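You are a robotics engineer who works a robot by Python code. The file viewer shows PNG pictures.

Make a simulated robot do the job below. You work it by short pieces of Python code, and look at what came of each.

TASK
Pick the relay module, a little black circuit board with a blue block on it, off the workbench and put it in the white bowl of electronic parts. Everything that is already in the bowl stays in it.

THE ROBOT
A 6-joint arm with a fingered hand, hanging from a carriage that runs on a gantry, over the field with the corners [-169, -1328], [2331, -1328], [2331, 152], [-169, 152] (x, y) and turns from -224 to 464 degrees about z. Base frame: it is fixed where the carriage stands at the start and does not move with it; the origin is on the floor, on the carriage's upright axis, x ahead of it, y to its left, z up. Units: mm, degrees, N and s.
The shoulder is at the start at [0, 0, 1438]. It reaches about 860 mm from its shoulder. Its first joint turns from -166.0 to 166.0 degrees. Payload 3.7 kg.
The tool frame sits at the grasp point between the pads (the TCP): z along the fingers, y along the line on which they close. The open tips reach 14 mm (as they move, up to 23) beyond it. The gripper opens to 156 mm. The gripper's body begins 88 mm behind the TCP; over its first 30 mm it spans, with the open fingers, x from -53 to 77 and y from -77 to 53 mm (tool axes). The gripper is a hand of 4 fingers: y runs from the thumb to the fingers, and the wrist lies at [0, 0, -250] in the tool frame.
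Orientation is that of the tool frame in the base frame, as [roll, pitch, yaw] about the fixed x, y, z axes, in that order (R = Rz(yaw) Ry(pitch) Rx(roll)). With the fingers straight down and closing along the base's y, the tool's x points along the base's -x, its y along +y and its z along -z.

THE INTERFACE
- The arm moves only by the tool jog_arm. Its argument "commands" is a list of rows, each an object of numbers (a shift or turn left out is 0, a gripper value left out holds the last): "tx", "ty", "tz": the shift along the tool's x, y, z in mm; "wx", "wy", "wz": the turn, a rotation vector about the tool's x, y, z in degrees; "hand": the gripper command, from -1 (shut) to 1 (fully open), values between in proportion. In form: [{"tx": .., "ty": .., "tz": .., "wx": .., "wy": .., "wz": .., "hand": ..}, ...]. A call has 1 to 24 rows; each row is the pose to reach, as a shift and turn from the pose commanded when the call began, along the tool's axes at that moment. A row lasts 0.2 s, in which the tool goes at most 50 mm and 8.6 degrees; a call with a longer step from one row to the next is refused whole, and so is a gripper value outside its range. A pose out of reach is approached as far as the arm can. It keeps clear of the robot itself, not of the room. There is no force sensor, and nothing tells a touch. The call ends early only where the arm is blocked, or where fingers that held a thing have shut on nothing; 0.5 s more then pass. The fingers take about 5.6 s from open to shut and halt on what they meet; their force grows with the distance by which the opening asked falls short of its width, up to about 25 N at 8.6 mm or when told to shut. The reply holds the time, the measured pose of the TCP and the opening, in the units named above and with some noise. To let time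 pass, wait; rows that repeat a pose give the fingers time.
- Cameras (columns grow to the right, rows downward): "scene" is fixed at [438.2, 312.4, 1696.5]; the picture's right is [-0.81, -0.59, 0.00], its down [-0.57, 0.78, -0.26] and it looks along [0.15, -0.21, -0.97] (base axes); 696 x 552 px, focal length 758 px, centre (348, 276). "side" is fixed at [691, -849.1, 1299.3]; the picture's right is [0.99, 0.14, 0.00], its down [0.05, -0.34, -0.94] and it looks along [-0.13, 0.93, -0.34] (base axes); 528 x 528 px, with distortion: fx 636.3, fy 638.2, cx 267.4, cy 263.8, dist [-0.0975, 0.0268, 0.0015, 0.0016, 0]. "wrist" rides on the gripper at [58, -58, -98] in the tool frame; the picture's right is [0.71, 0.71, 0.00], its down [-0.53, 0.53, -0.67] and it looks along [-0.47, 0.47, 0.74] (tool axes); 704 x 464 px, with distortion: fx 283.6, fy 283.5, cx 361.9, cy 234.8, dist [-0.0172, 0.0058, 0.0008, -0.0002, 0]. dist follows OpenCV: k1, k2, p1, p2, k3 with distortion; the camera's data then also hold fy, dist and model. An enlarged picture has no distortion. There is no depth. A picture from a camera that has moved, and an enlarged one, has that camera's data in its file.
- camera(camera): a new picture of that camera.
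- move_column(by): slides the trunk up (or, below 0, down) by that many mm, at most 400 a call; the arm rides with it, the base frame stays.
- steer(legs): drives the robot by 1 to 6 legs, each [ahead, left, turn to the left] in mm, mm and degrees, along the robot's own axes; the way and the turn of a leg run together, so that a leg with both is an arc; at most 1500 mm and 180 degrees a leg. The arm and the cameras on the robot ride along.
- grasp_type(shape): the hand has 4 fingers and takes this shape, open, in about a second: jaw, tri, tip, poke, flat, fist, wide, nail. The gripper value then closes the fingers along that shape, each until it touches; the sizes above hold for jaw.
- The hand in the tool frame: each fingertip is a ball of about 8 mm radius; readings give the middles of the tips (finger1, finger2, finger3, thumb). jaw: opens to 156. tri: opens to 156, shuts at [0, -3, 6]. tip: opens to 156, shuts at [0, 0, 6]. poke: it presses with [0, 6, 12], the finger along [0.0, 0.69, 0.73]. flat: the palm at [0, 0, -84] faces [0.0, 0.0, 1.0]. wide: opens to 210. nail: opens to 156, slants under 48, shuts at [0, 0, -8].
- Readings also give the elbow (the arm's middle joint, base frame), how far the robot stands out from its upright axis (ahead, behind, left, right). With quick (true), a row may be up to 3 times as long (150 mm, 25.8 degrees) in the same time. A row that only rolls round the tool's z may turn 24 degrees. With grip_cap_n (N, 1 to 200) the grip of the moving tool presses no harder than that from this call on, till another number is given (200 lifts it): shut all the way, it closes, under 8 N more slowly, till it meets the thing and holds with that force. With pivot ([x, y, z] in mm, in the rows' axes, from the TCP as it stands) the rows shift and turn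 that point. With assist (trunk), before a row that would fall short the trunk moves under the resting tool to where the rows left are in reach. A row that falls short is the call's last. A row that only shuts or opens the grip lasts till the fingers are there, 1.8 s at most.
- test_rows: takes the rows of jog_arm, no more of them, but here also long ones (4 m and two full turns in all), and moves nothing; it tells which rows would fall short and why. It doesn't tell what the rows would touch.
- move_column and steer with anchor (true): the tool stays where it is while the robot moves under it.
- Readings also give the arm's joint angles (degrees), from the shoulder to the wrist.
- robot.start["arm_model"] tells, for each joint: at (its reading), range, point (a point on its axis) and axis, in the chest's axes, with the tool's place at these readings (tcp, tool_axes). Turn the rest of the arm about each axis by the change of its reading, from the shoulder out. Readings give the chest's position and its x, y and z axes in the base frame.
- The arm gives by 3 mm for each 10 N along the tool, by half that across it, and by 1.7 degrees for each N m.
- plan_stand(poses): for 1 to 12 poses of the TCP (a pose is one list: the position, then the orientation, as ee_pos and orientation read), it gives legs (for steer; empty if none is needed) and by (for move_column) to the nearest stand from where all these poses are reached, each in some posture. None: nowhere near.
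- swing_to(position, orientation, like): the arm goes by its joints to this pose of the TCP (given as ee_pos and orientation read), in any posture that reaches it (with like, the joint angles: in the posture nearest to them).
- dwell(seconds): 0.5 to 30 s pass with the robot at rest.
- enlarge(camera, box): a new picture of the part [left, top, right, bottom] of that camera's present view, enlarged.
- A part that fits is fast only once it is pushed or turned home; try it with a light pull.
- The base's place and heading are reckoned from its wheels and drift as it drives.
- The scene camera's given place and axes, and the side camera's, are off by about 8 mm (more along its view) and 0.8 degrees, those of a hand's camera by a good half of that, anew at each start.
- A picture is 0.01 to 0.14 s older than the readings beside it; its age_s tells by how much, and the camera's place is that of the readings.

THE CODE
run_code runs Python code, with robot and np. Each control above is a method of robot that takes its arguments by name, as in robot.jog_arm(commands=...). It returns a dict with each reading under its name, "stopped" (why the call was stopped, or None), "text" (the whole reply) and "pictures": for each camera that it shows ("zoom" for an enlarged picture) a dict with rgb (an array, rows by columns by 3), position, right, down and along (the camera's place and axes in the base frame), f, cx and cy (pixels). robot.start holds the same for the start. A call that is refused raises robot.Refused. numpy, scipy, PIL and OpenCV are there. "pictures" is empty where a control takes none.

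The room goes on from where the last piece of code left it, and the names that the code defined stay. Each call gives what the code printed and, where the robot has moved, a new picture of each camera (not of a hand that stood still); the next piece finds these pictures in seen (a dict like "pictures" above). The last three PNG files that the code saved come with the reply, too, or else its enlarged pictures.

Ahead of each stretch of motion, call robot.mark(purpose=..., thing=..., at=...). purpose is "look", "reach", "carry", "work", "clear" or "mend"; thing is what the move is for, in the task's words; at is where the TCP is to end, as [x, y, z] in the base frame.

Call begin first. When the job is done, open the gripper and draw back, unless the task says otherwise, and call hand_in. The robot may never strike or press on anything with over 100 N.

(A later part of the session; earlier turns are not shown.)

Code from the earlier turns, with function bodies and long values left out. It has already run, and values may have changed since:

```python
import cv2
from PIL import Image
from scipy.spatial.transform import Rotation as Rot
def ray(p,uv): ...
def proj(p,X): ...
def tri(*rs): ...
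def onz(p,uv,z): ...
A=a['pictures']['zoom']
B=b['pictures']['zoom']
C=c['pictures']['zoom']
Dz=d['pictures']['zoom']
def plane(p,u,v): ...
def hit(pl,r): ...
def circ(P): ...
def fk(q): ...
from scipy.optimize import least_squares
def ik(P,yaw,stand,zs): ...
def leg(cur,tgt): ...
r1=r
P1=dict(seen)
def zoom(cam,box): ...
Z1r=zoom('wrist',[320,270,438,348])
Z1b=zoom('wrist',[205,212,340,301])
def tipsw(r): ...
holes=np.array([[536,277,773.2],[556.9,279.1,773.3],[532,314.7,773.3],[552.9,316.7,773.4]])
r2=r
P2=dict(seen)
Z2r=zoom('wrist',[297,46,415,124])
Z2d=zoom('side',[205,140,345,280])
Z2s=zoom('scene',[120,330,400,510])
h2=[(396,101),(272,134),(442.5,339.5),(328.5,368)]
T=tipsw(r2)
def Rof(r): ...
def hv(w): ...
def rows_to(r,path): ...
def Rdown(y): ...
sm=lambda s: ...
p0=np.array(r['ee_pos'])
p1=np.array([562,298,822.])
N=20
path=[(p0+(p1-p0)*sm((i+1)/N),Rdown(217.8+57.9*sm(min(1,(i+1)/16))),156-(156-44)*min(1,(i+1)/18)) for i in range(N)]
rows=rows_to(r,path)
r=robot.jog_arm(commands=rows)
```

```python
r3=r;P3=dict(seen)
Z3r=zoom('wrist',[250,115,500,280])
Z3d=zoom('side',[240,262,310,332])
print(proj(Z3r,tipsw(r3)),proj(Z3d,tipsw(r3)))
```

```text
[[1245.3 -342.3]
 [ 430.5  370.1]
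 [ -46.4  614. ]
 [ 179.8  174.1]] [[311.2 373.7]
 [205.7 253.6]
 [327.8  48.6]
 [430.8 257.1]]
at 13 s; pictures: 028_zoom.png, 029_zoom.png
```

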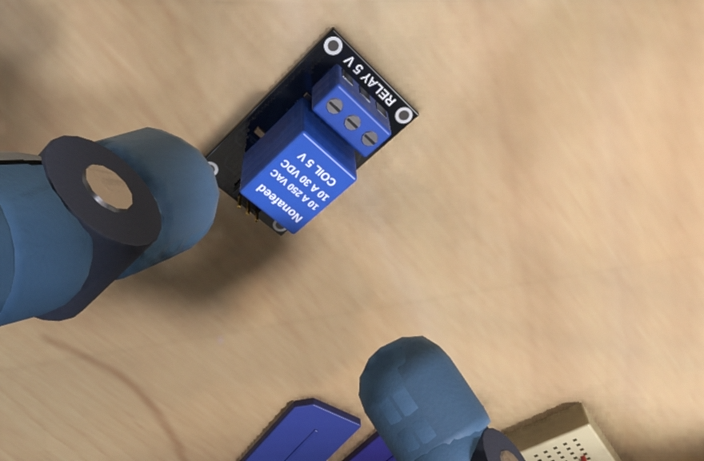

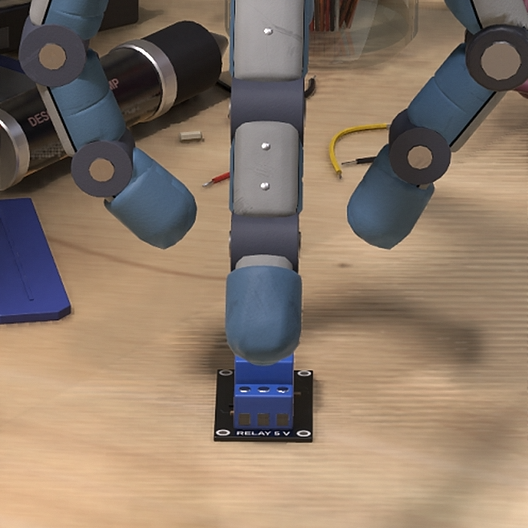

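```python
def camadj(p,dx,frameR=None):
    R=np.array([p['right'],p['down'],p['along']]).T
    R2=R@Rot.from_rotvec(np.radians(dx[3:6])).as_matrix()
    q={k:v for k,v in p.items() if k!='rgb'}
    q['position']=np.array(p['position'])+R@dx[:3];q['right'],q['down'],q['along']=R2.T
    return q
# relay model: x across, y along, z above board top
mod=dict(fl=(-10.5,-19,0),fr=(10.5,-19,0),bl=(-10.5,19,0),br=(10.5,19,0))
obs=[('s',A,0,dict(fl=(456,218),fr=(353,157),bl=(342,409),br=(238,346),sc=(383,209),k1=(400,260),k2=(325,214),k3=(268,310),k4=(343,357))),
('d',B,0,dict(fl=(216,320),fr=(310,321),bl=(220,250),br=(310,251),sc=(263,270),k1=(231,236),k2=(298,237),k3=(298,204),k4=(232,204))),
('w',Z1r,1,dict(fl=(369,182.5),fr=(304,191.5),bl=(390,247.5),sc=(342,222))),
('w',Z2r,0,dict(fl=h2[0],fr=h2[1],bl=h2[2],br=h2[3],sc=(341,169),k1=(398,207),k2=(305,231),k3=(332,347),k4=(420,325))),
('w',Z3r,0,dict(fl=(403.5,115.5),fr=(333,46),sc=(352,122.5),k1=(357,178),k2=(302,130),k3=(240,190),k4=(293,234)))]
tobs=[('w',Z3r,r3,1,(408,386),5),('w',Z3r,r3,3,(157,188),7),
('w',P1['wrist'],r1,1,(458,301),2.5),('w',P1['wrist'],r1,2,(252,303),2.5),('w',P1['wrist'],r1,0,(553,69),6),('w',P1['wrist'],r1,3,(146,68),6),('w',P2['wrist'],r2,2,(223,343),2.5),
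('d',Z3d,r3,1,(160,212),3),('d',Z3d,r3,3,(384,214),3),('d',Z3d,r3,0,(263,329),3),
('d',Z2d,r2,0,(69,273),2),('d',Z2d,r2,1,(186,235),2),('d',Z2d,r2,2,(455,215),2),('d',Z2d,r2,3,(365,315),2),
('s',Z2s,r2,0,(659,198),3),('s',Z2s,r2,1,(353,453),3),('s',Z2s,r2,2,(40,214),3)]
names=['sc','k1','k2','k3','k4']
def unpack(x):
    cam=dict(s=x[0:6],d=x[6:12],w=x[12:18]);pose=x[18:22];pts=dict(mod);pts.update({n:x[22+3*i:25+3*i] for i,n in enumerate(names)})
    return cam,pose,pts,x[37:40],x[40:42]
def res(x):
    cam,pose,pts,drift,od=unpack(x);Rr=Rot.from_euler('z',pose[3],degrees=True).as_matrix();out=[]
    def cc(k,p,dr=0):
        q=camadj(p,cam[k])
        if k!='w': q['position']=q['position']+np.r_[od,0]
        if dr: q['position']=q['position']+drift
        return q
    for k,p,dr,o in obs:
        q=cc(k,p,dr);e=np.array([proj(q,Rr@np.array(pts[n])+pose[:3])[0]-uv for n,uv in o.items()])
        m=e.mean(0);sc=p['f']/np.linalg.norm(pose[:3]-p['position'])
        out+=list(((e-m)/1.0).ravel())+list(m/(sc*(0.6 if k=='w' else .2)))
    for k,p,rr,i,uv,s in tobs: out+=list((proj(cc(k,p),tipsw(rr)[i])[0]-uv)/s)
    for k,s in (('s',1),('d',1),('w',.55)): out+=list(cam[k]/(s*np.array([6,6,10,.6,.6,.6])))
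    out+=list(drift/[4,4,1])+list(od/10)
    return np.array(out)
x0=np.r_[np.zeros(18),560,296,768,5.7,0,-12,10,-7.5,-6,15,7.5,-6,15,7.5,12.5,15,-7.5,12.5,15,np.zeros(5)]
sol=least_squares(res,x0);cam,pose,pts,drift,od=unpack(sol.x)
print(sol.cost,cam,pose,pts,drift,od)
print(np.sqrt(np.diag(np.linalg.inv(sol.jac.T@sol.jac)))[18:22])
Rr=Rot.from_euler('z',pose[3],degrees=True).as_matrix()
blk=Rr@np.mean([pts[k] for k in names[1:]],0)+pose[:3];print('block top',blk)
print(sol.fun)
```

```text
23.198078693049464 {'s': array([-4.3,  3.4, 11.3,  0.6, -0.5, -0.2]), 'd': array([ -1.9,   2. , -10. ,  -0.4,   0.5,   0.1]), 'w': array([ 2.6, -3. ,  4.3,  0. ,  0.5,  0.3])} [559.4 296.4 762.2   5.9] {'fl': (-10.5, -19, 0), 'fr': (10.5, -19, 0), 'bl': (-10.5, 19, 0), 'br': (10.5, 19, 0), 'sc': array([ -0. , -13.5,   9.8]), 'k1': array([-7.7, -7.2, 15.1]), 'k2': array([ 7.6, -7.3, 15.3]), 'k3': array([ 7.6, 11.3, 15.1]), 'k4': array([-7.7, 11.5, 14.8])} [ 1.4 -1.2 -0.2] [2.4 0.1]
[0.4 0.6 0.6 0.2]
block top [559.1 298.5 777.3]
[-0.4 -0.   0.4 -0.  -0.4  0.   0.8  0.8  0.5  0.2  0.2  0.2 -0.8  0.3
 -0.3 -0.8  0.  -0.8 -0.  -0.2  0.3 -0.5 -0.5 -0.3  0.1 -0.6  0.7 -0.4
  0.4  0.1 -0.9  0.8 -0.1  0.1  0.3  0.4 -0.2  0.5 -0.   0.   0.1 -0.4
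  0.5 -0.2 -0.3 -0.3 -0.3  0.8 -0.1 -0.1 -0.3  0.6  0.5  0.5 -0.3 -0.3
  0.2 -1.   0.5  0.3 -1.8  0.1 -0.2 -0.4  1.  -0.5  0.3  0.7  1.  -0.2
  0.  -0.8  0.2 -0.7  0.1 -0.9  0.4  1.2  0.4  0.3 -1.1  0.7 -0.1  0.1
 -0.   0.2  1.   0.3 -1.1  0.2 -0.4 -0.7 -0.6 -1.2 -1.4 -0.4  0.5 -0.2
 -0.3  0.6 -0.  -0.  -0.3  0.4  0.5  0.2 -0.4 -0.3  0.3 -0.1  0.5 -0.1
 -0.5 -0.4  0.   0.8  0.3 -0.2 -0.3  0.7 -0.7  0.6  1.1  1.  -0.9 -0.3
 -0.3  0.3 -1.  -0.6  0.9  0.1  0.8 -0.9  0.8  0.1  1.5  0.9  0.4 -0.3
 -0.2  0.2  0. ]
at 13 s; pictures: none, as the robot has not moved
```

```python
p0=np.array(r['ee_pos']);p1=np.array([559.2,297.6,778.4]);N=6
y0=r['orientation'][2]
path=[(p0+(p1-p0)*sm((i+1)/N),Rdown(y0+(-84.1-y0)*(i+1)/N),44-10*(i+1)/N) for i in range(N)]
robot.mark(purpose='reach',thing='relay module',at=p1.tolist())
r=robot.jog_arm(commands=rows_to(r,path));print(r['text'])
r4=r
Z4r=zoom('wrist',[250,140,500,305])
Z4d=zoom('side',[240,275,310,345])
print(proj(camadj(Z4r,cam['w']),[Rr@np.array(pts[n])+pose[:3] for n in ['fl','fr','sc','k1','k2','k3','k4']]))
```

```text
time: 14.9
ee_pos: [559.7, 298.1, 777.5]
orientation: [-179.9, 0.3, -83.7]
width: 34.2
shape: tip
fingertips: [[113.5, 0.3, -10.3], [0.0, 23.8, 5.9], [-113.7, 0.2, -11.0], [0.2, -24.8, 5.6]]
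joint angles: [-55.5, 31.5, 0.0, 34.7, 0.1, -65.9, -93.0]
elbow: [571.1, 68.5, 1165.5]
joints allow a turn about the tool's z of: [260.0, -80.0]
trunk travel left (down, up): [-664.0, 15.0]
robot x, y, heading: [580.1, -143.5, 37.8]
stands out: [321.0, 94.0, 471.0, 94.0]
chest position: [583.8, -139.9, 1438.0]
chest axes: [[0.7902, 0.6129, 0.0001], [-0.6129, 0.7902, 0.0002], [0.0, -0.0002, 1.0]]
[[431.  160.1]
 [344.4  79.1]
 [367.  177.5]
 [372.2 248.6]
 [303.1 193.3]
 [220.9 259.1]
 [289.  306.5]]
at 15 s; pictures: scene, wrist, side, 031_zoom.png, 032_zoom.png
```

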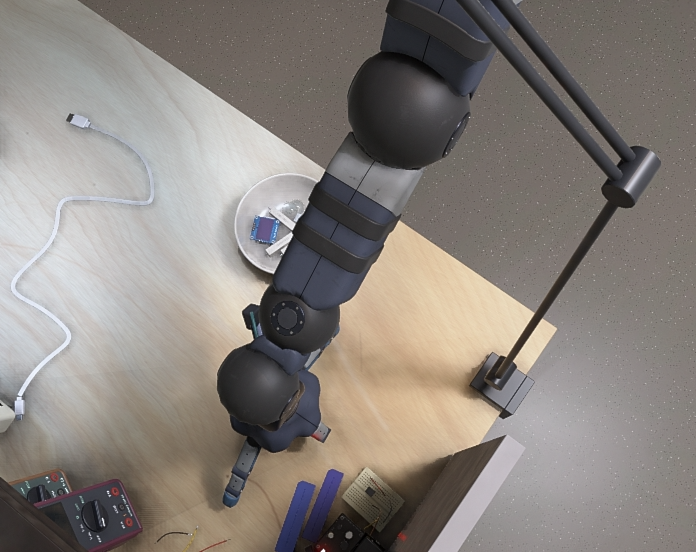

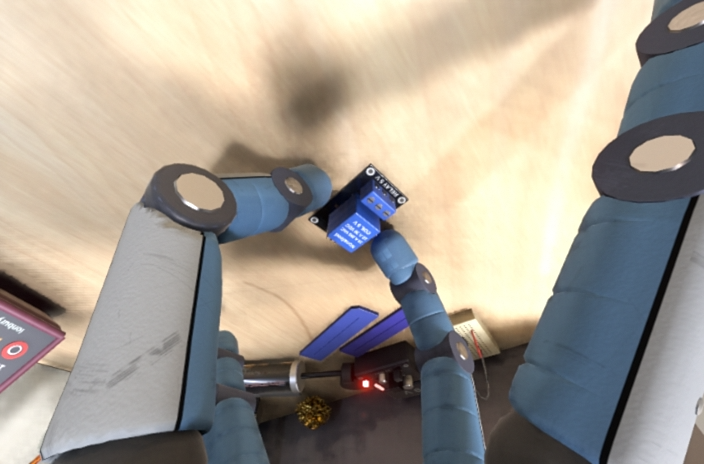

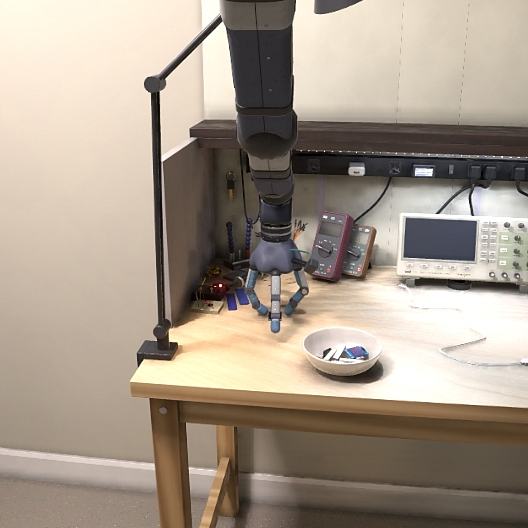

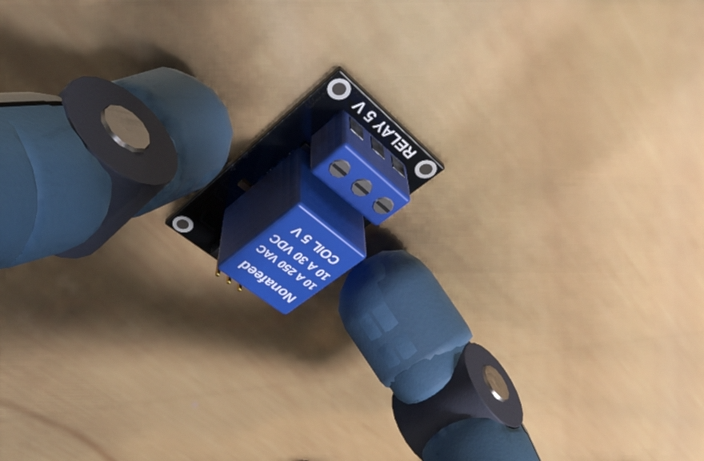

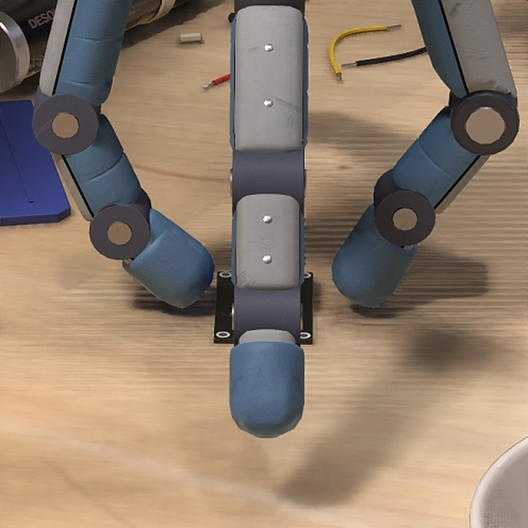

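```python
robot.mark(purpose='reach',thing='relay module',at=[558,297.8,779])
rows=[dict(ty=1.6,tz=-1.3,hand=hv(29))]+[dict(ty=1.6,tz=-1.3,hand=-1)]
r=robot.jog_arm(commands=rows,grip_cap_n=8);print(r['text'])
r5=r
Z5r=zoom('wrist',[250,140,500,305])
Z5d=zoom('side',[240,275,310,345])
```

```text
time: 16.9
ee_pos: [557.9, 297.2, 778.2]
orientation: [-179.9, 0.3, -83.7]
width: 10.8
shape: tip
fingertips: [[104.0, 0.2, -2.4], [-0.3, 13.1, 7.4], [-103.5, 0.0, -1.4], [-0.4, -12.8, 6.1]]
joint angles: [-55.6, 31.4, 0.0, 35.2, 0.1, -66.3, -92.8]
elbow: [575.1, 64.2, 1166.4]
joints allow a turn about the tool's z of: [260.0, -80.0]
trunk travel left (down, up): [-664.0, 15.0]
robot x, y, heading: [580.1, -143.6, 37.8]
stands out: [314.0, 94.0, 463.0, 94.0]
chest position: [583.8, -140.1, 1437.9]
chest axes: [[0.7902, 0.6129, 0.0], [-0.6129, 0.7902, 0.0], [0.0, 0.0, 1.0]]
at 17 s; pictures: scene, wrist, side, 035_zoom.png, 036_zoom.png
```

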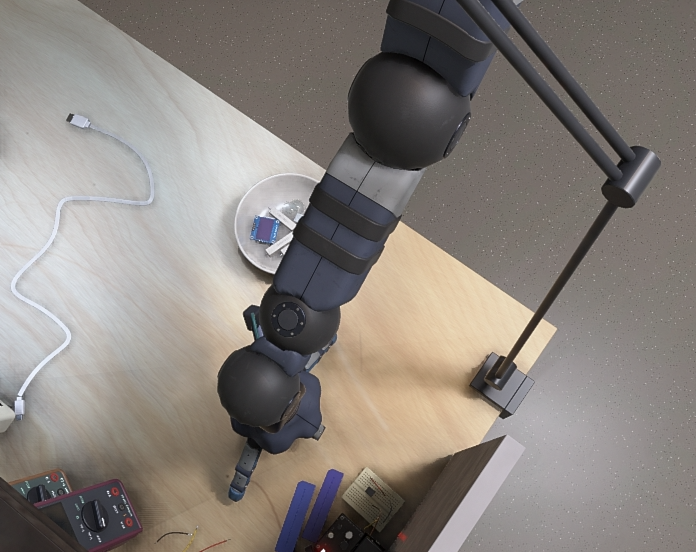

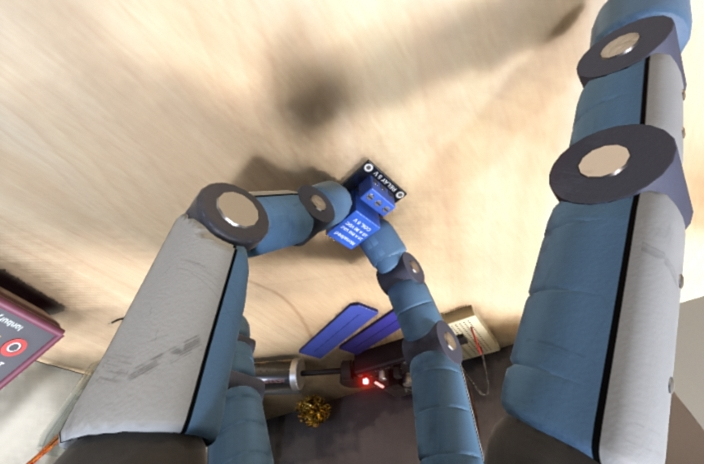

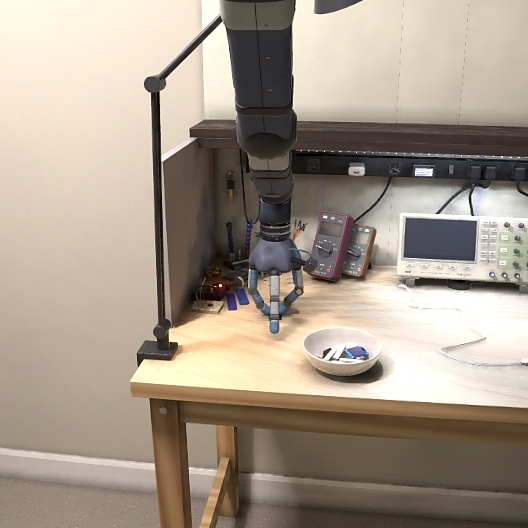

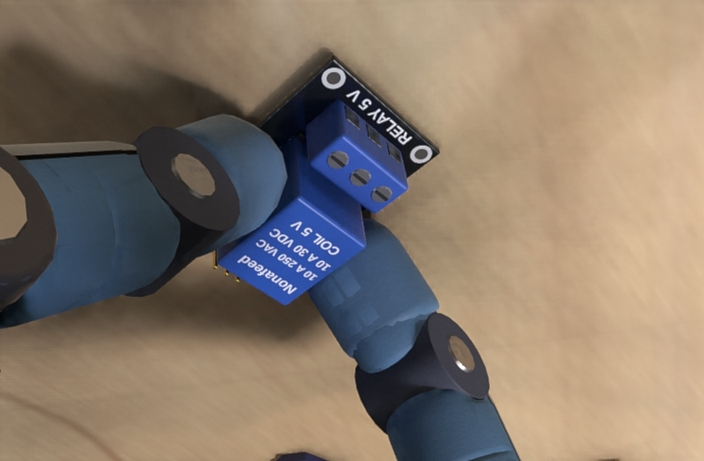

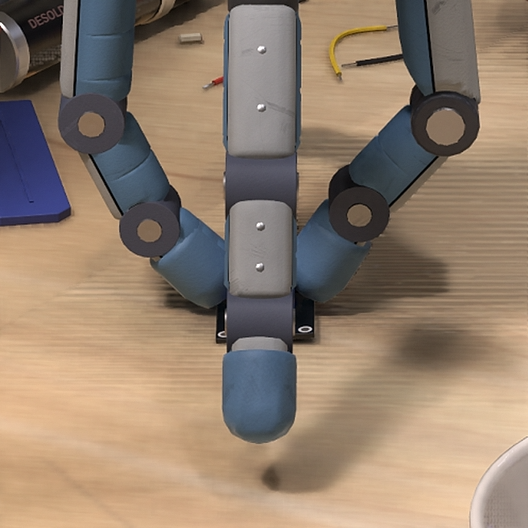

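```python
def cc(k,p,dr=0):
    q=camadj(p,cam[k])
    if k!='w': q['position']=q['position']+np.r_[od,0]
    if dr: q['position']=q['position']+drift
    return q
Cc=cc('s',C);Dc=cc('d',Dz);Wb=cc('w',Z1b,1)
for u,v,w in zip([(215,243),(304,262),(285,347),(195,328)],[(385,280),(312,299),(278,264),(349,245)],[(245,262),(314,218),(381,271),(314,312)]):
    print('oled',tri(ray(Cc,u),ray(Dc,v),ray(Wb,w)))
for n,us,ws in [('47',[(251,381),(383,296),(398,316),(267,402)],[(393,312),(391,194),(425,193),(421,313)]),
 ('10',[(318,384),(449,293),(464,314),(333,405)],[(432,272),(434,166),(468,167),(463,274)]),
 ('5W',[(285,199),(385,277),(369,297),(268,219)],[(241,188),(379,180),(384,203),(248,210)]),
 ('sw',[(388,224),(452,248),(437,281),(372,254)],[(335,149),(395,138),(415,162),(353,173)]),
 ('red',[(455,377)],[(511,182)]),('disc',[(355,210),(387,198),(460,208)],[(293,135),(300,132),(358,100)])]:
    for u,w in zip(us,ws): print(n,tri(ray(Cc,u),ray(Wb,w)))
for z in (798,800,802,804,806):
    print(z,circ([onz(Cc,u,z) for u in [(121,270),(350,55),(579,270),(350,490),(190,118),(512,118),(512,425),(186,422)]]),circ([onz(Dc,u,z) for u in [(62,230),(260,147),(462,245),(260,333),(120,165),(400,180),(400,305),(120,297)]]))
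# top view of the bowl at z=776
xs=np.arange(615,765,.2);ys=np.arange(188,38,-.2);G=np.stack(np.meshgrid(xs,ys),-1).reshape(-1,2)
uv=proj(Cc,np.c_[G,np.full(len(G),776.)]).reshape(len(ys),len(xs),2).astype(np.float32)
im=cv2.remap(np.ascontiguousarray(C['rgb']),uv[...,0],uv[...,1],cv2.INTER_LINEAR)
for x in range(620,765,20): cv2.line(im,(int((x-615)*5),0),(int((x-615)*5),750),(255,255,0),1);cv2.putText(im,str(x),(int((x-615)*5)+2,12),0,.4,(255,0,0))
for y in range(40,188,20): cv2.line(im,(0,int((188-y)*5)),(750,int((188-y)*5)),(255,255,0),1);cv2.putText(im,str(y),(2,int((188-y)*5)-2),0,.4,(255,0,0))
Image.fromarray(im).save('top.png')
```

```text
oled (array([737.9, 123.6, 780.8]), [1.1, 0.7, 0.4])
oled (array([713.5, 111.9, 777.7]), [0.9, 0.6, 0.4])
oled (array([701.7, 136.4, 777.6]), [0.8, 0.5, 0.4])
oled (array([726. , 148.1, 780.7]), [0.9, 0.6, 0.3])
47 (array([702. , 151.2, 780.8]), [0.5, 0.5])
47 (array([688.3, 106.2, 776.5]), [1.0, 1.0])
47 (array([680.3, 108.5, 775.1]), [0.0, 0.0])
47 (array([694.2, 153.5, 780.2]), [0.3, 0.3])
10 (array([686.8, 139.5, 776.8]), [0.6, 0.6])
10 (array([671.9,  94.6, 779.3]), [0.6, 0.6])
10 (array([663.9,  97.2, 778.3]), [0.1, 0.1])
10 (array([678.7, 142.1, 776.4]), [0.0, 0.0])
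5W (array([730.6,  98.9, 775.7]), [0.5, 0.5])
5W (array([691. , 101.1, 775.8]), [0.3, 0.3])
5W (array([691.3, 109. , 777. ]), [0.9, 0.9])
5W (array([731. , 107. , 776.5]), [1.0, 1.0])
sw (array([699.6,  87.5, 776.2]), [0.3, 0.3])
sw (array([679.5,  82.8, 779.4]), [0.4, 0.4])
sw (array([677.3,  93.4, 778.2]), [0.6, 0.6])
sw (array([698. ,  97.7, 775.5]), [0.2, 0.2])
red (array([656.6, 112.4, 769.8]), [0.3, 0.3])
disc (array([713.3,  87.6, 768.2]), [0.2, 0.2])
disc (array([706.2,  80.5, 775.6]), [0.7, 0.7])
disc (array([686.1,  70.5, 776.6]), [0.6, 0.6])
798 (array([694.5, 110.1]), np.float64(66.84670077248971)) (array([694.7, 119.6]), np.float64(67.71566791697944))
800 (array([693.9, 110.6]), np.float64(66.69593167597158)) (array([694.7, 115.7]), np.float64(67.44633799750896))
802 (array([693.4, 111.1]), np.float64(66.54516257945919)) (array([694.7, 111.8]), np.float64(67.17700807805072))
804 (array([692.8, 111.5]), np.float64(66.39439348294401)) (array([694.7, 107.9]), np.float64(66.90767815858372))
806 (array([692.2, 112. ]), np.float64(66.24362438642675)) (array([694.7, 104. ]), np.float64(66.63834823911868))
at 17 s; pictures: top.png
```

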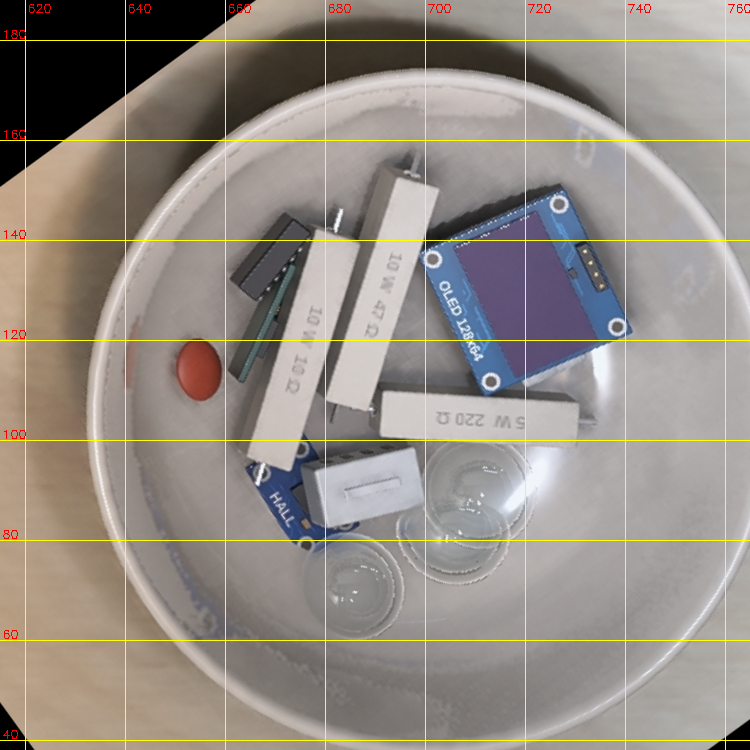

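```python
p0=np.array(r['ee_pos']);p1=np.array([692,113,826.]);R0=Rof(r)
path=[(p0+[0,0,h_],R0,None) for h_ in (3,9,17,28)]
ctrl=np.array([p0+[0,0,28],p0+[0,0,105],p1+[0,0,62],p1])
ts=np.linspace(0,1,400)[:,None];cv_=(1-ts)**3*ctrl[0]+3*(1-ts)**2*ts*ctrl[1]+3*(1-ts)*ts**2*ctrl[2]+ts**3*ctrl[3]
sl=np.r_[0,np.cumsum(np.linalg.norm(np.diff(cv_,axis=0),axis=1))]
st=np.array([14,18,22,25,27,28,28,28,26,23,19,14,9,4.]);st=np.cumsum(st)/st.sum()*sl[-1]
path+=[(np.array([np.interp(s,sl,cv_[:,k]) for k in range(3)]),R0,None) for s in st]
for p in path: print(p[0])
rows=rows_to(r,path)
t=robot.test_rows(commands=rows)['text'];print(t)
assert 'every row' in t
robot.mark(purpose='carry',thing='relay module',at=[692,113,796])
r=robot.jog_arm(commands=rows);print(r['text'])
r6=r
Z6r=zoom('wrist',[230,105,510,290])
Z6d=zoom('side',[290,285,395,390])
```

```text
[557.9 297.2 781.2]
[557.9 297.2 787.2]
[557.9 297.2 795.2]
[557.9 297.2 806.2]
[559.3 295.3 819.3]
[564.7 287.8 833.7]
[574.5 274.4 846.6]
[587.3 256.8 856.4]
[601.9 236.7 863.2]
[617.5 215.3 867.3]
[633.2 193.7 868.6]
[649.  172.1 867.4]
[663.4 152.3 863.5]
[675.8 135.3 856.9]
[685.  122.6 847.9]
[690.2 115.5 837.9]
[691.8 113.2 829.8]
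[692. 113. 826.]
every row is in reach
fingertips at the last pose, as now bent (base frame): [[703.0, 9.0, 829.0], [678.0, 111.0, 820.0], [681.0, 215.0, 829.0], [705.0, 114.0, 821.0]]
time: 20.8
ee_pos: [692.1, 112.5, 826.1]
orientation: [-179.9, 0.3, -83.7]
width: 9.6
shape: tip
fingertips: [[95.8, 0.1, 2.7], [-0.9, 11.6, 6.3], [-95.9, 0.2, 3.3], [0.5, -14.1, 7.5]]
joint angles: [-29.4, -5.0, 0.0, 98.4, 1.5, -93.1, -120.5]
elbow: [585.9, -136.4, 1096.0]
joints allow a turn about the tool's z of: [300.0, -60.0]
trunk travel left (down, up): [-664.0, 15.0]
robot x, y, heading: [580.1, -143.6, 37.8]
stands out: [302.0, 94.0, 228.0, 94.0]
chest position: [583.8, -140.1, 1437.9]
chest axes: [[0.7902, 0.6129, 0.0], [-0.6129, 0.7902, 0.0], [0.0, 0.0, 1.0]]
at 21 s; pictures: scene, wrist, side, 040_zoom.png, 041_zoom.png
```

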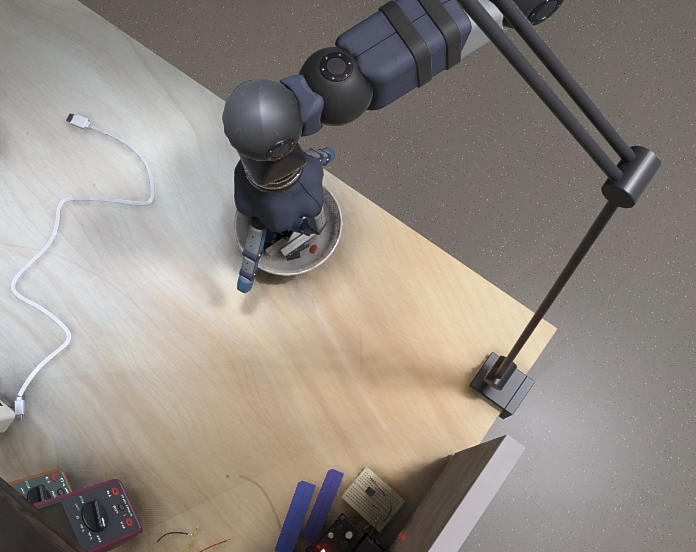

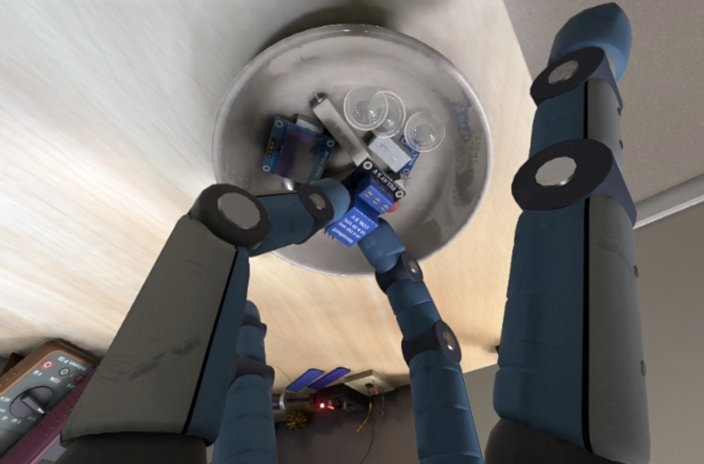

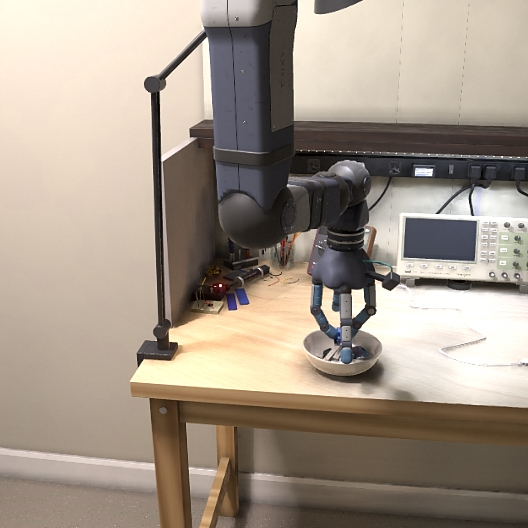

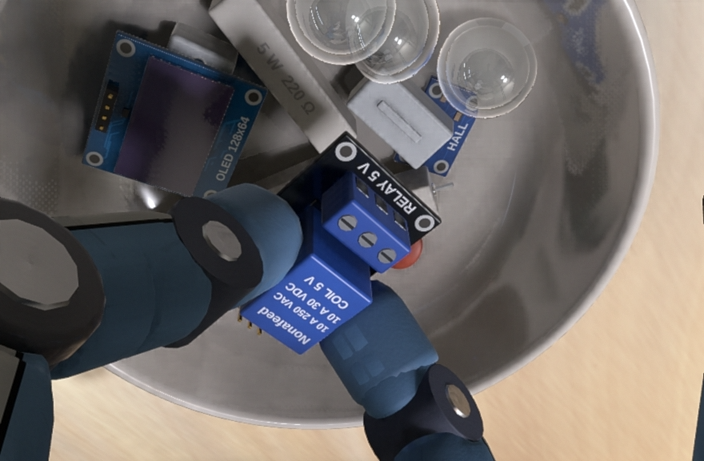

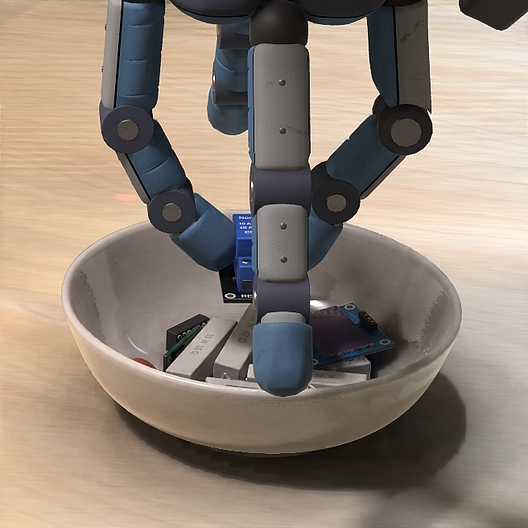

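```python
W6=cc('w',Z6r)
for n,u,w in [('o1',(215,243),(126,48)),('o2',(304,262),(254,97)),('o4',(195,328),(94,159)),('sw',(452,248),(452,137)),('sw',(437,281),(418,168)),('sw',(372,254),(349,104))]:
    print(n,tri(ray(Cc,u),ray(W6,w)))
o=dict(fl=(424.5,223),fr=(345.5,152),sc=(367,240),k1=(373,299),k2=(312,253),k3=(241,312),k4=(301,354))
def rs(x):
    R=Rot.from_rotvec(x[3:]).as_matrix()
    return np.concatenate([(proj(W6,R@np.array(pts[n])+x[:3])[0]-uv)/(1 if n in('fl','fr','sc') else 2) for n,uv in o.items()])
s6=least_squares(rs,[692,112,810,0,0,.1]);R6=Rot.from_rotvec(s6.x[3:])
print(s6.x[:3],R6.as_euler('xyz',degrees=True),s6.fun)
print(R6.apply([[a_,b_,-1.6] for a_ in(-13,13) for b_ in(-21.5,21.5)])+s6.x[:3])
print(circ([onz(cc('w',seen['wrist']),u,802) for u in [(212,140),(350,24),(494,160),(335,276),(440,50),(250,62),(455,240)]]))
```

```text
o1 (array([736.8, 123.4, 780.1]), [0.2, 0.2])
o2 (array([712.5, 111.8, 777.1]), [0.3, 0.3])
o4 (array([725.1, 148. , 780.2]), [0.2, 0.2])
sw (array([679. ,  83.1, 779.6]), [0.1, 0.1])
sw (array([676.7,  93.6, 778.2]), [0.0, 0.0])
sw (array([698. ,  97.3, 775.7]), [0.4, 0.4])
[691.6 111.5 810.2] [-0.  -0.4  6.7] [-0.2 -0.2  0.4  0.6  0.2 -1.1 -0.   1.2 -0.7  0.2 -0.3  0.3  0.2 -0.2]
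[[681.2  88.6 808.6]
 [676.2 131.3 808.6]
 [707.   91.6 808.7]
 [702.  134.3 808.7]]
(array([694.1, 110. ]), np.float64(66.87899371988954))
at 21 s; pictures: none, as the robot has not moved
```

```python
p0=np.array(r['ee_pos']);p1=np.array([692,112.8,796.2]);R0=Rof(r)
path=[(p0+(p1-p0)*s,R0,None) for s in (.15,.42,.68,.86,.96,1)]
robot.mark(purpose='carry',thing='relay module',at=p1.tolist())
r=robot.jog_arm(commands=rows_to(r,path));print(r['text'])
r7=r
Z7r=zoom('wrist',[230,105,510,290])
Z7d=zoom('side',[290,285,395,390])
```

```text
time: 22.3
ee_pos: [691.8, 111.4, 797.9]
orientation: [-179.9, 0.2, -83.9]
width: 9.6
shape: tip
fingertips: [[95.8, 0.1, 2.7], [-0.9, 11.6, 6.3], [-95.9, 0.2, 3.3], [0.5, -14.1, 7.5]]
joint angles: [-28.7, -4.2, 0.0, 91.3, -1.4, -86.8, -118.3]
elbow: [584.7, -132.1, 1096.9]
joints allow a turn about the tool's z of: [290.0, -60.0]
trunk travel left (down, up): [-664.0, 15.0]
robot x, y, heading: [580.1, -143.6, 37.8]
stands out: [303.0, 94.0, 229.0, 94.0]
chest position: [583.8, -140.1, 1437.9]
chest axes: [[0.7902, 0.6129, 0.0], [-0.6129, 0.7902, 0.0], [0.0, 0.0, 1.0]]
at 22 s; pictures: scene, wrist, side, 044_zoom.png, 045_zoom.png
```

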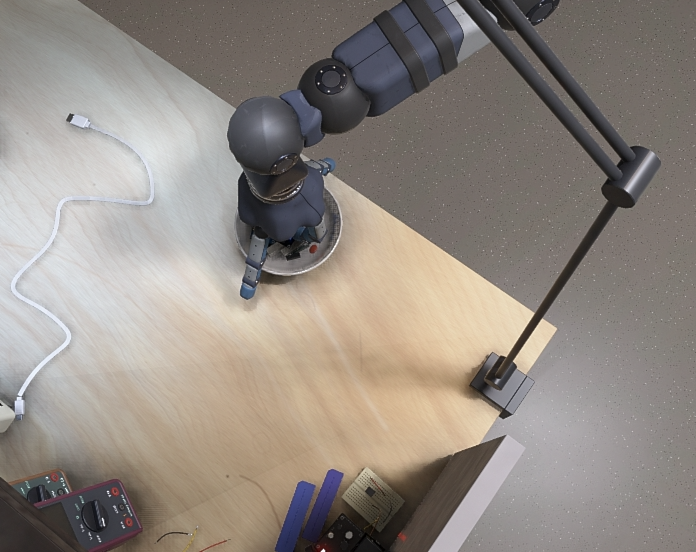

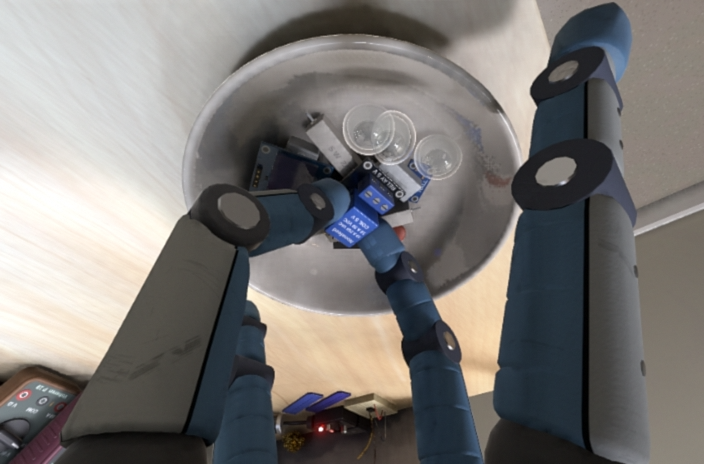

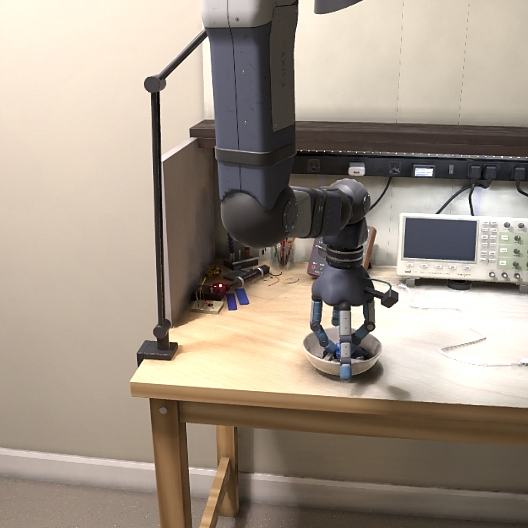

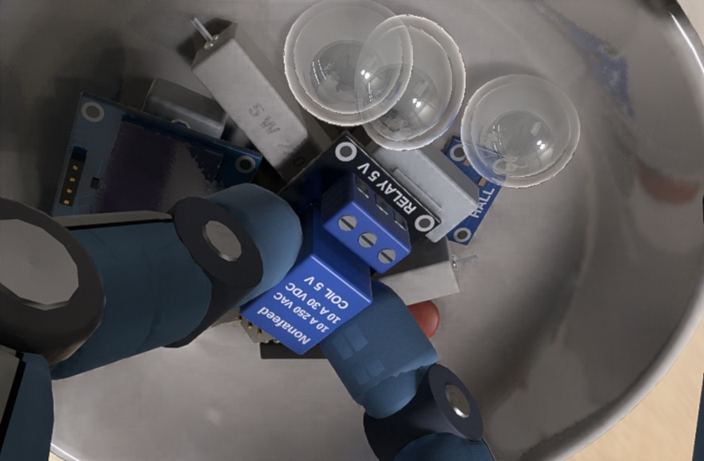

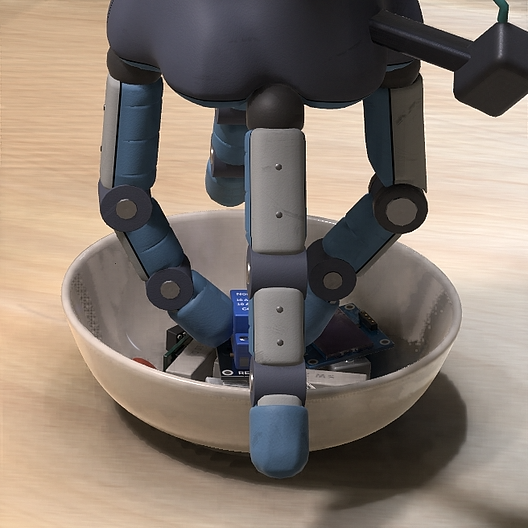

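```python
r=robot.jog_arm(commands=[dict(tz=1.6)]);print(r['ee_pos'],r['fingertips'],r['stopped'])
robot.mark(purpose='clear',thing='relay module',at=[692,112,885])
r=robot.jog_arm(commands=[dict(hand=hv(36))]);print(r['text'])
Z8r=zoom('wrist',[230,105,510,290])
Z8d=zoom('side',[290,285,395,390])
```

```text
[692.4, 112.5, 797.0] [[95.8, 0.1, 2.7], [-0.9, 11.6, 6.3], [-95.9, 0.2, 3.3], [0.3, -13.4, 6.7]] None
time: 24.4
ee_pos: [692.6, 112.6, 796.5]
orientation: [-179.8, 0.3, -83.7]
width: 37.3
shape: tip
fingertips: [[113.3, -0.6, -10.6], [0.7, 26.0, 6.1], [-112.5, 0.3, -10.2], [0.0, -25.8, 6.5]]
joint angles: [-28.7, -4.2, 0.0, 90.8, -1.4, -86.4, -118.3]
elbow: [590.0, -132.1, 1097.9]
joints allow a turn about the tool's z of: [290.0, -60.0]
trunk travel left (down, up): [-664.0, 15.0]
robot x, y, heading: [580.1, -143.6, 37.8]
stands out: [312.0, 94.0, 244.0, 94.0]
chest position: [583.8, -140.1, 1437.9]
chest axes: [[0.7902, 0.6129, 0.0], [-0.6129, 0.7902, 0.0], [0.0, 0.0, 1.0]]
at 24 s; pictures: scene, wrist, side, 049_zoom.png, 050_zoom.png
```

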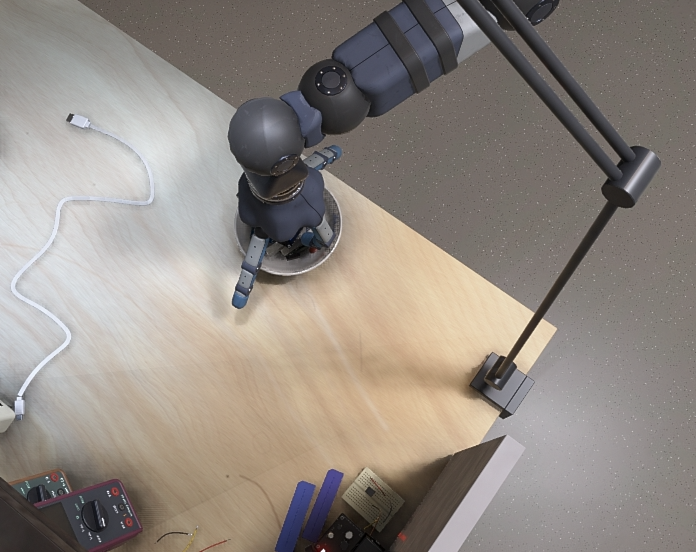

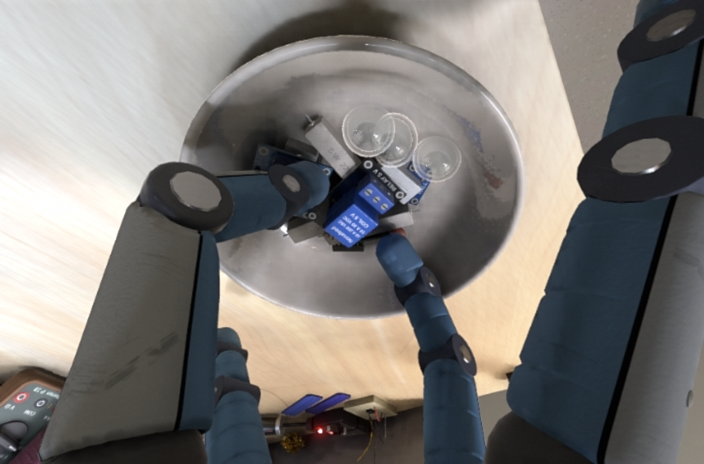

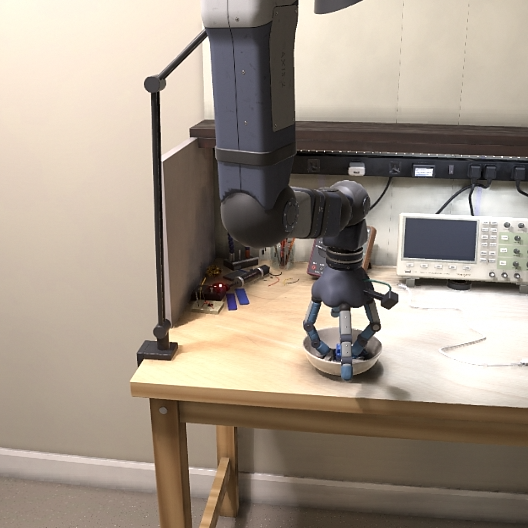

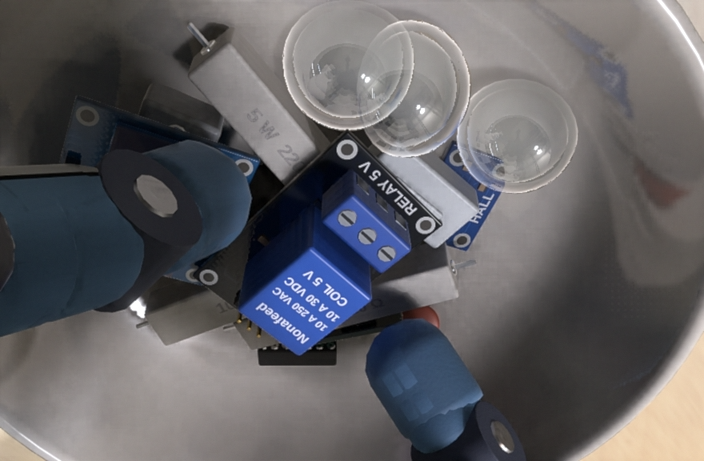

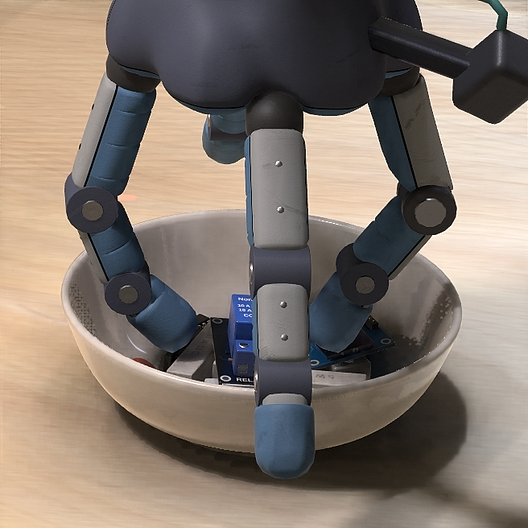

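```python
p0=np.array(r['ee_pos']);p1=p0+[0,0,120];R0=Rof(r);N=8
path=[(p0+(p1-p0)*sm((i+1)/N),R0,36+max(0,i-2)*6) for i in range(N)]
rows=rows_to(r,path)
t=robot.test_rows(commands=rows)['text'];print(t);assert 'every row' in t
robot.mark(purpose='clear',thing='relay module',at=p1.tolist())
r=robot.jog_arm(commands=rows);print(r['text'])
Z9r=zoom('wrist',[220,15,500,200])
Z9d=zoom('side',[290,295,395,400])
```

```text
every row is in reach
fingertips at the last pose, as now bent (base frame): [[704.0, 0.0, 925.0], [666.0, 110.0, 910.0], [680.0, 225.0, 926.0], [718.0, 115.0, 910.0]]
time: 26.5
ee_pos: [691.8, 113.4, 915.8]
orientation: [-179.8, 0.3, -83.7]
width: 65.8
shape: tip
fingertips: [[115.3, 0.3, -10.6], [0.3, 42.0, 6.4], [-112.5, 0.3, -10.2], [-0.2, -40.4, 5.1]]
joint angles: [-29.2, -3.5, 0.0, 115.9, 0.2, -112.2, -119.4]
elbow: [589.3, -125.0, 1097.4]
joints allow a turn about the tool's z of: [290.0, -50.0]
trunk travel left (down, up): [-664.0, 15.0]
robot x, y, heading: [580.1, -143.6, 37.8]
stands out: [312.0, 94.0, 244.0, 94.0]
chest position: [583.8, -140.1, 1437.9]
chest axes: [[0.7902, 0.6129, 0.0], [-0.6129, 0.7902, 0.0], [0.0, 0.0, 1.0]]
at 26 s; pictures: scene, wrist, side, 054_zoom.png, 055_zoom.png
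```

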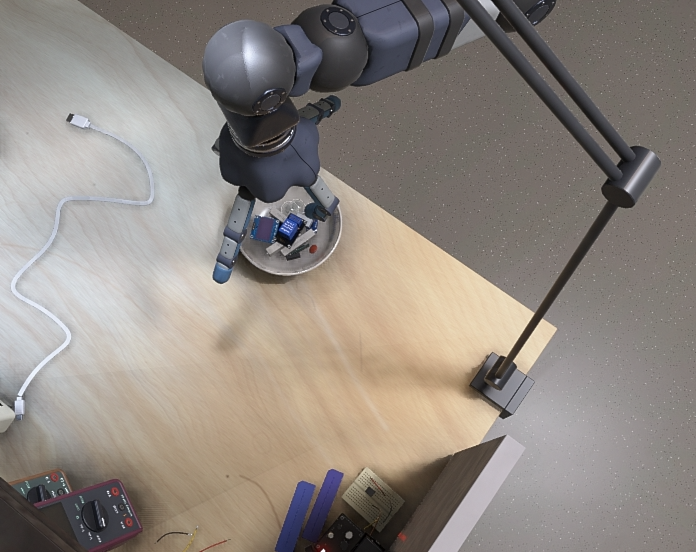

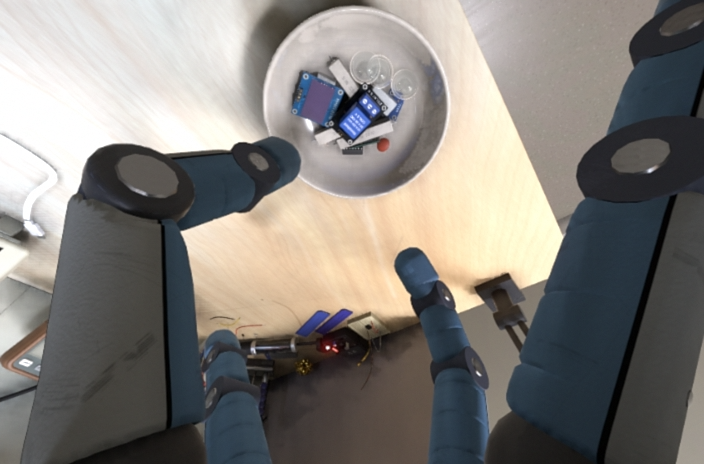

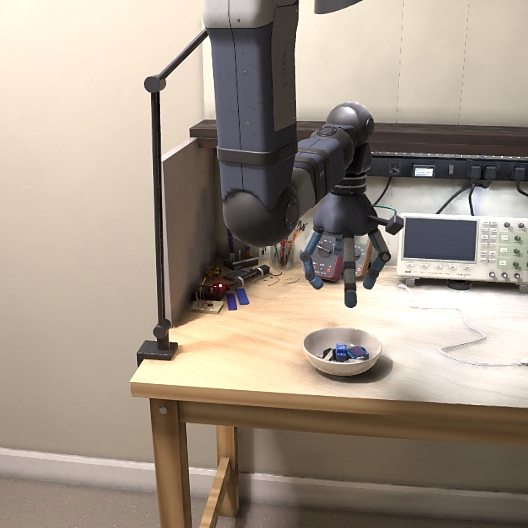

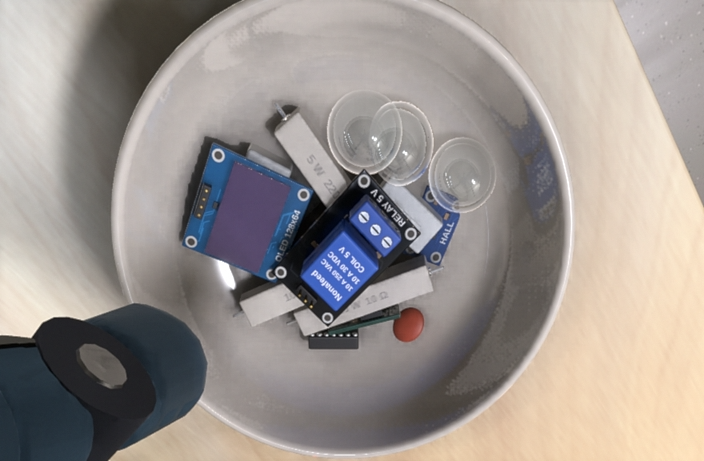

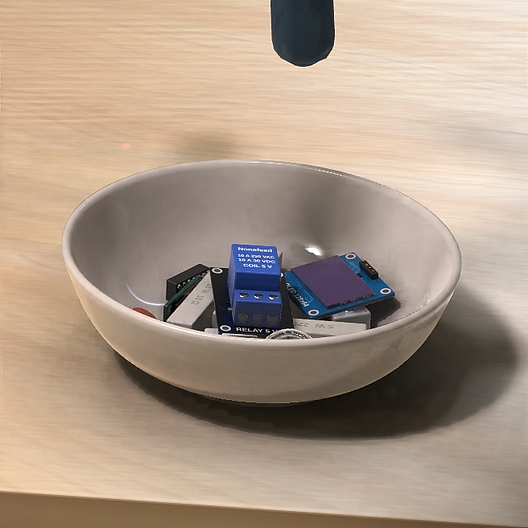

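Request:
hand_in()

```text
Handed in.
```

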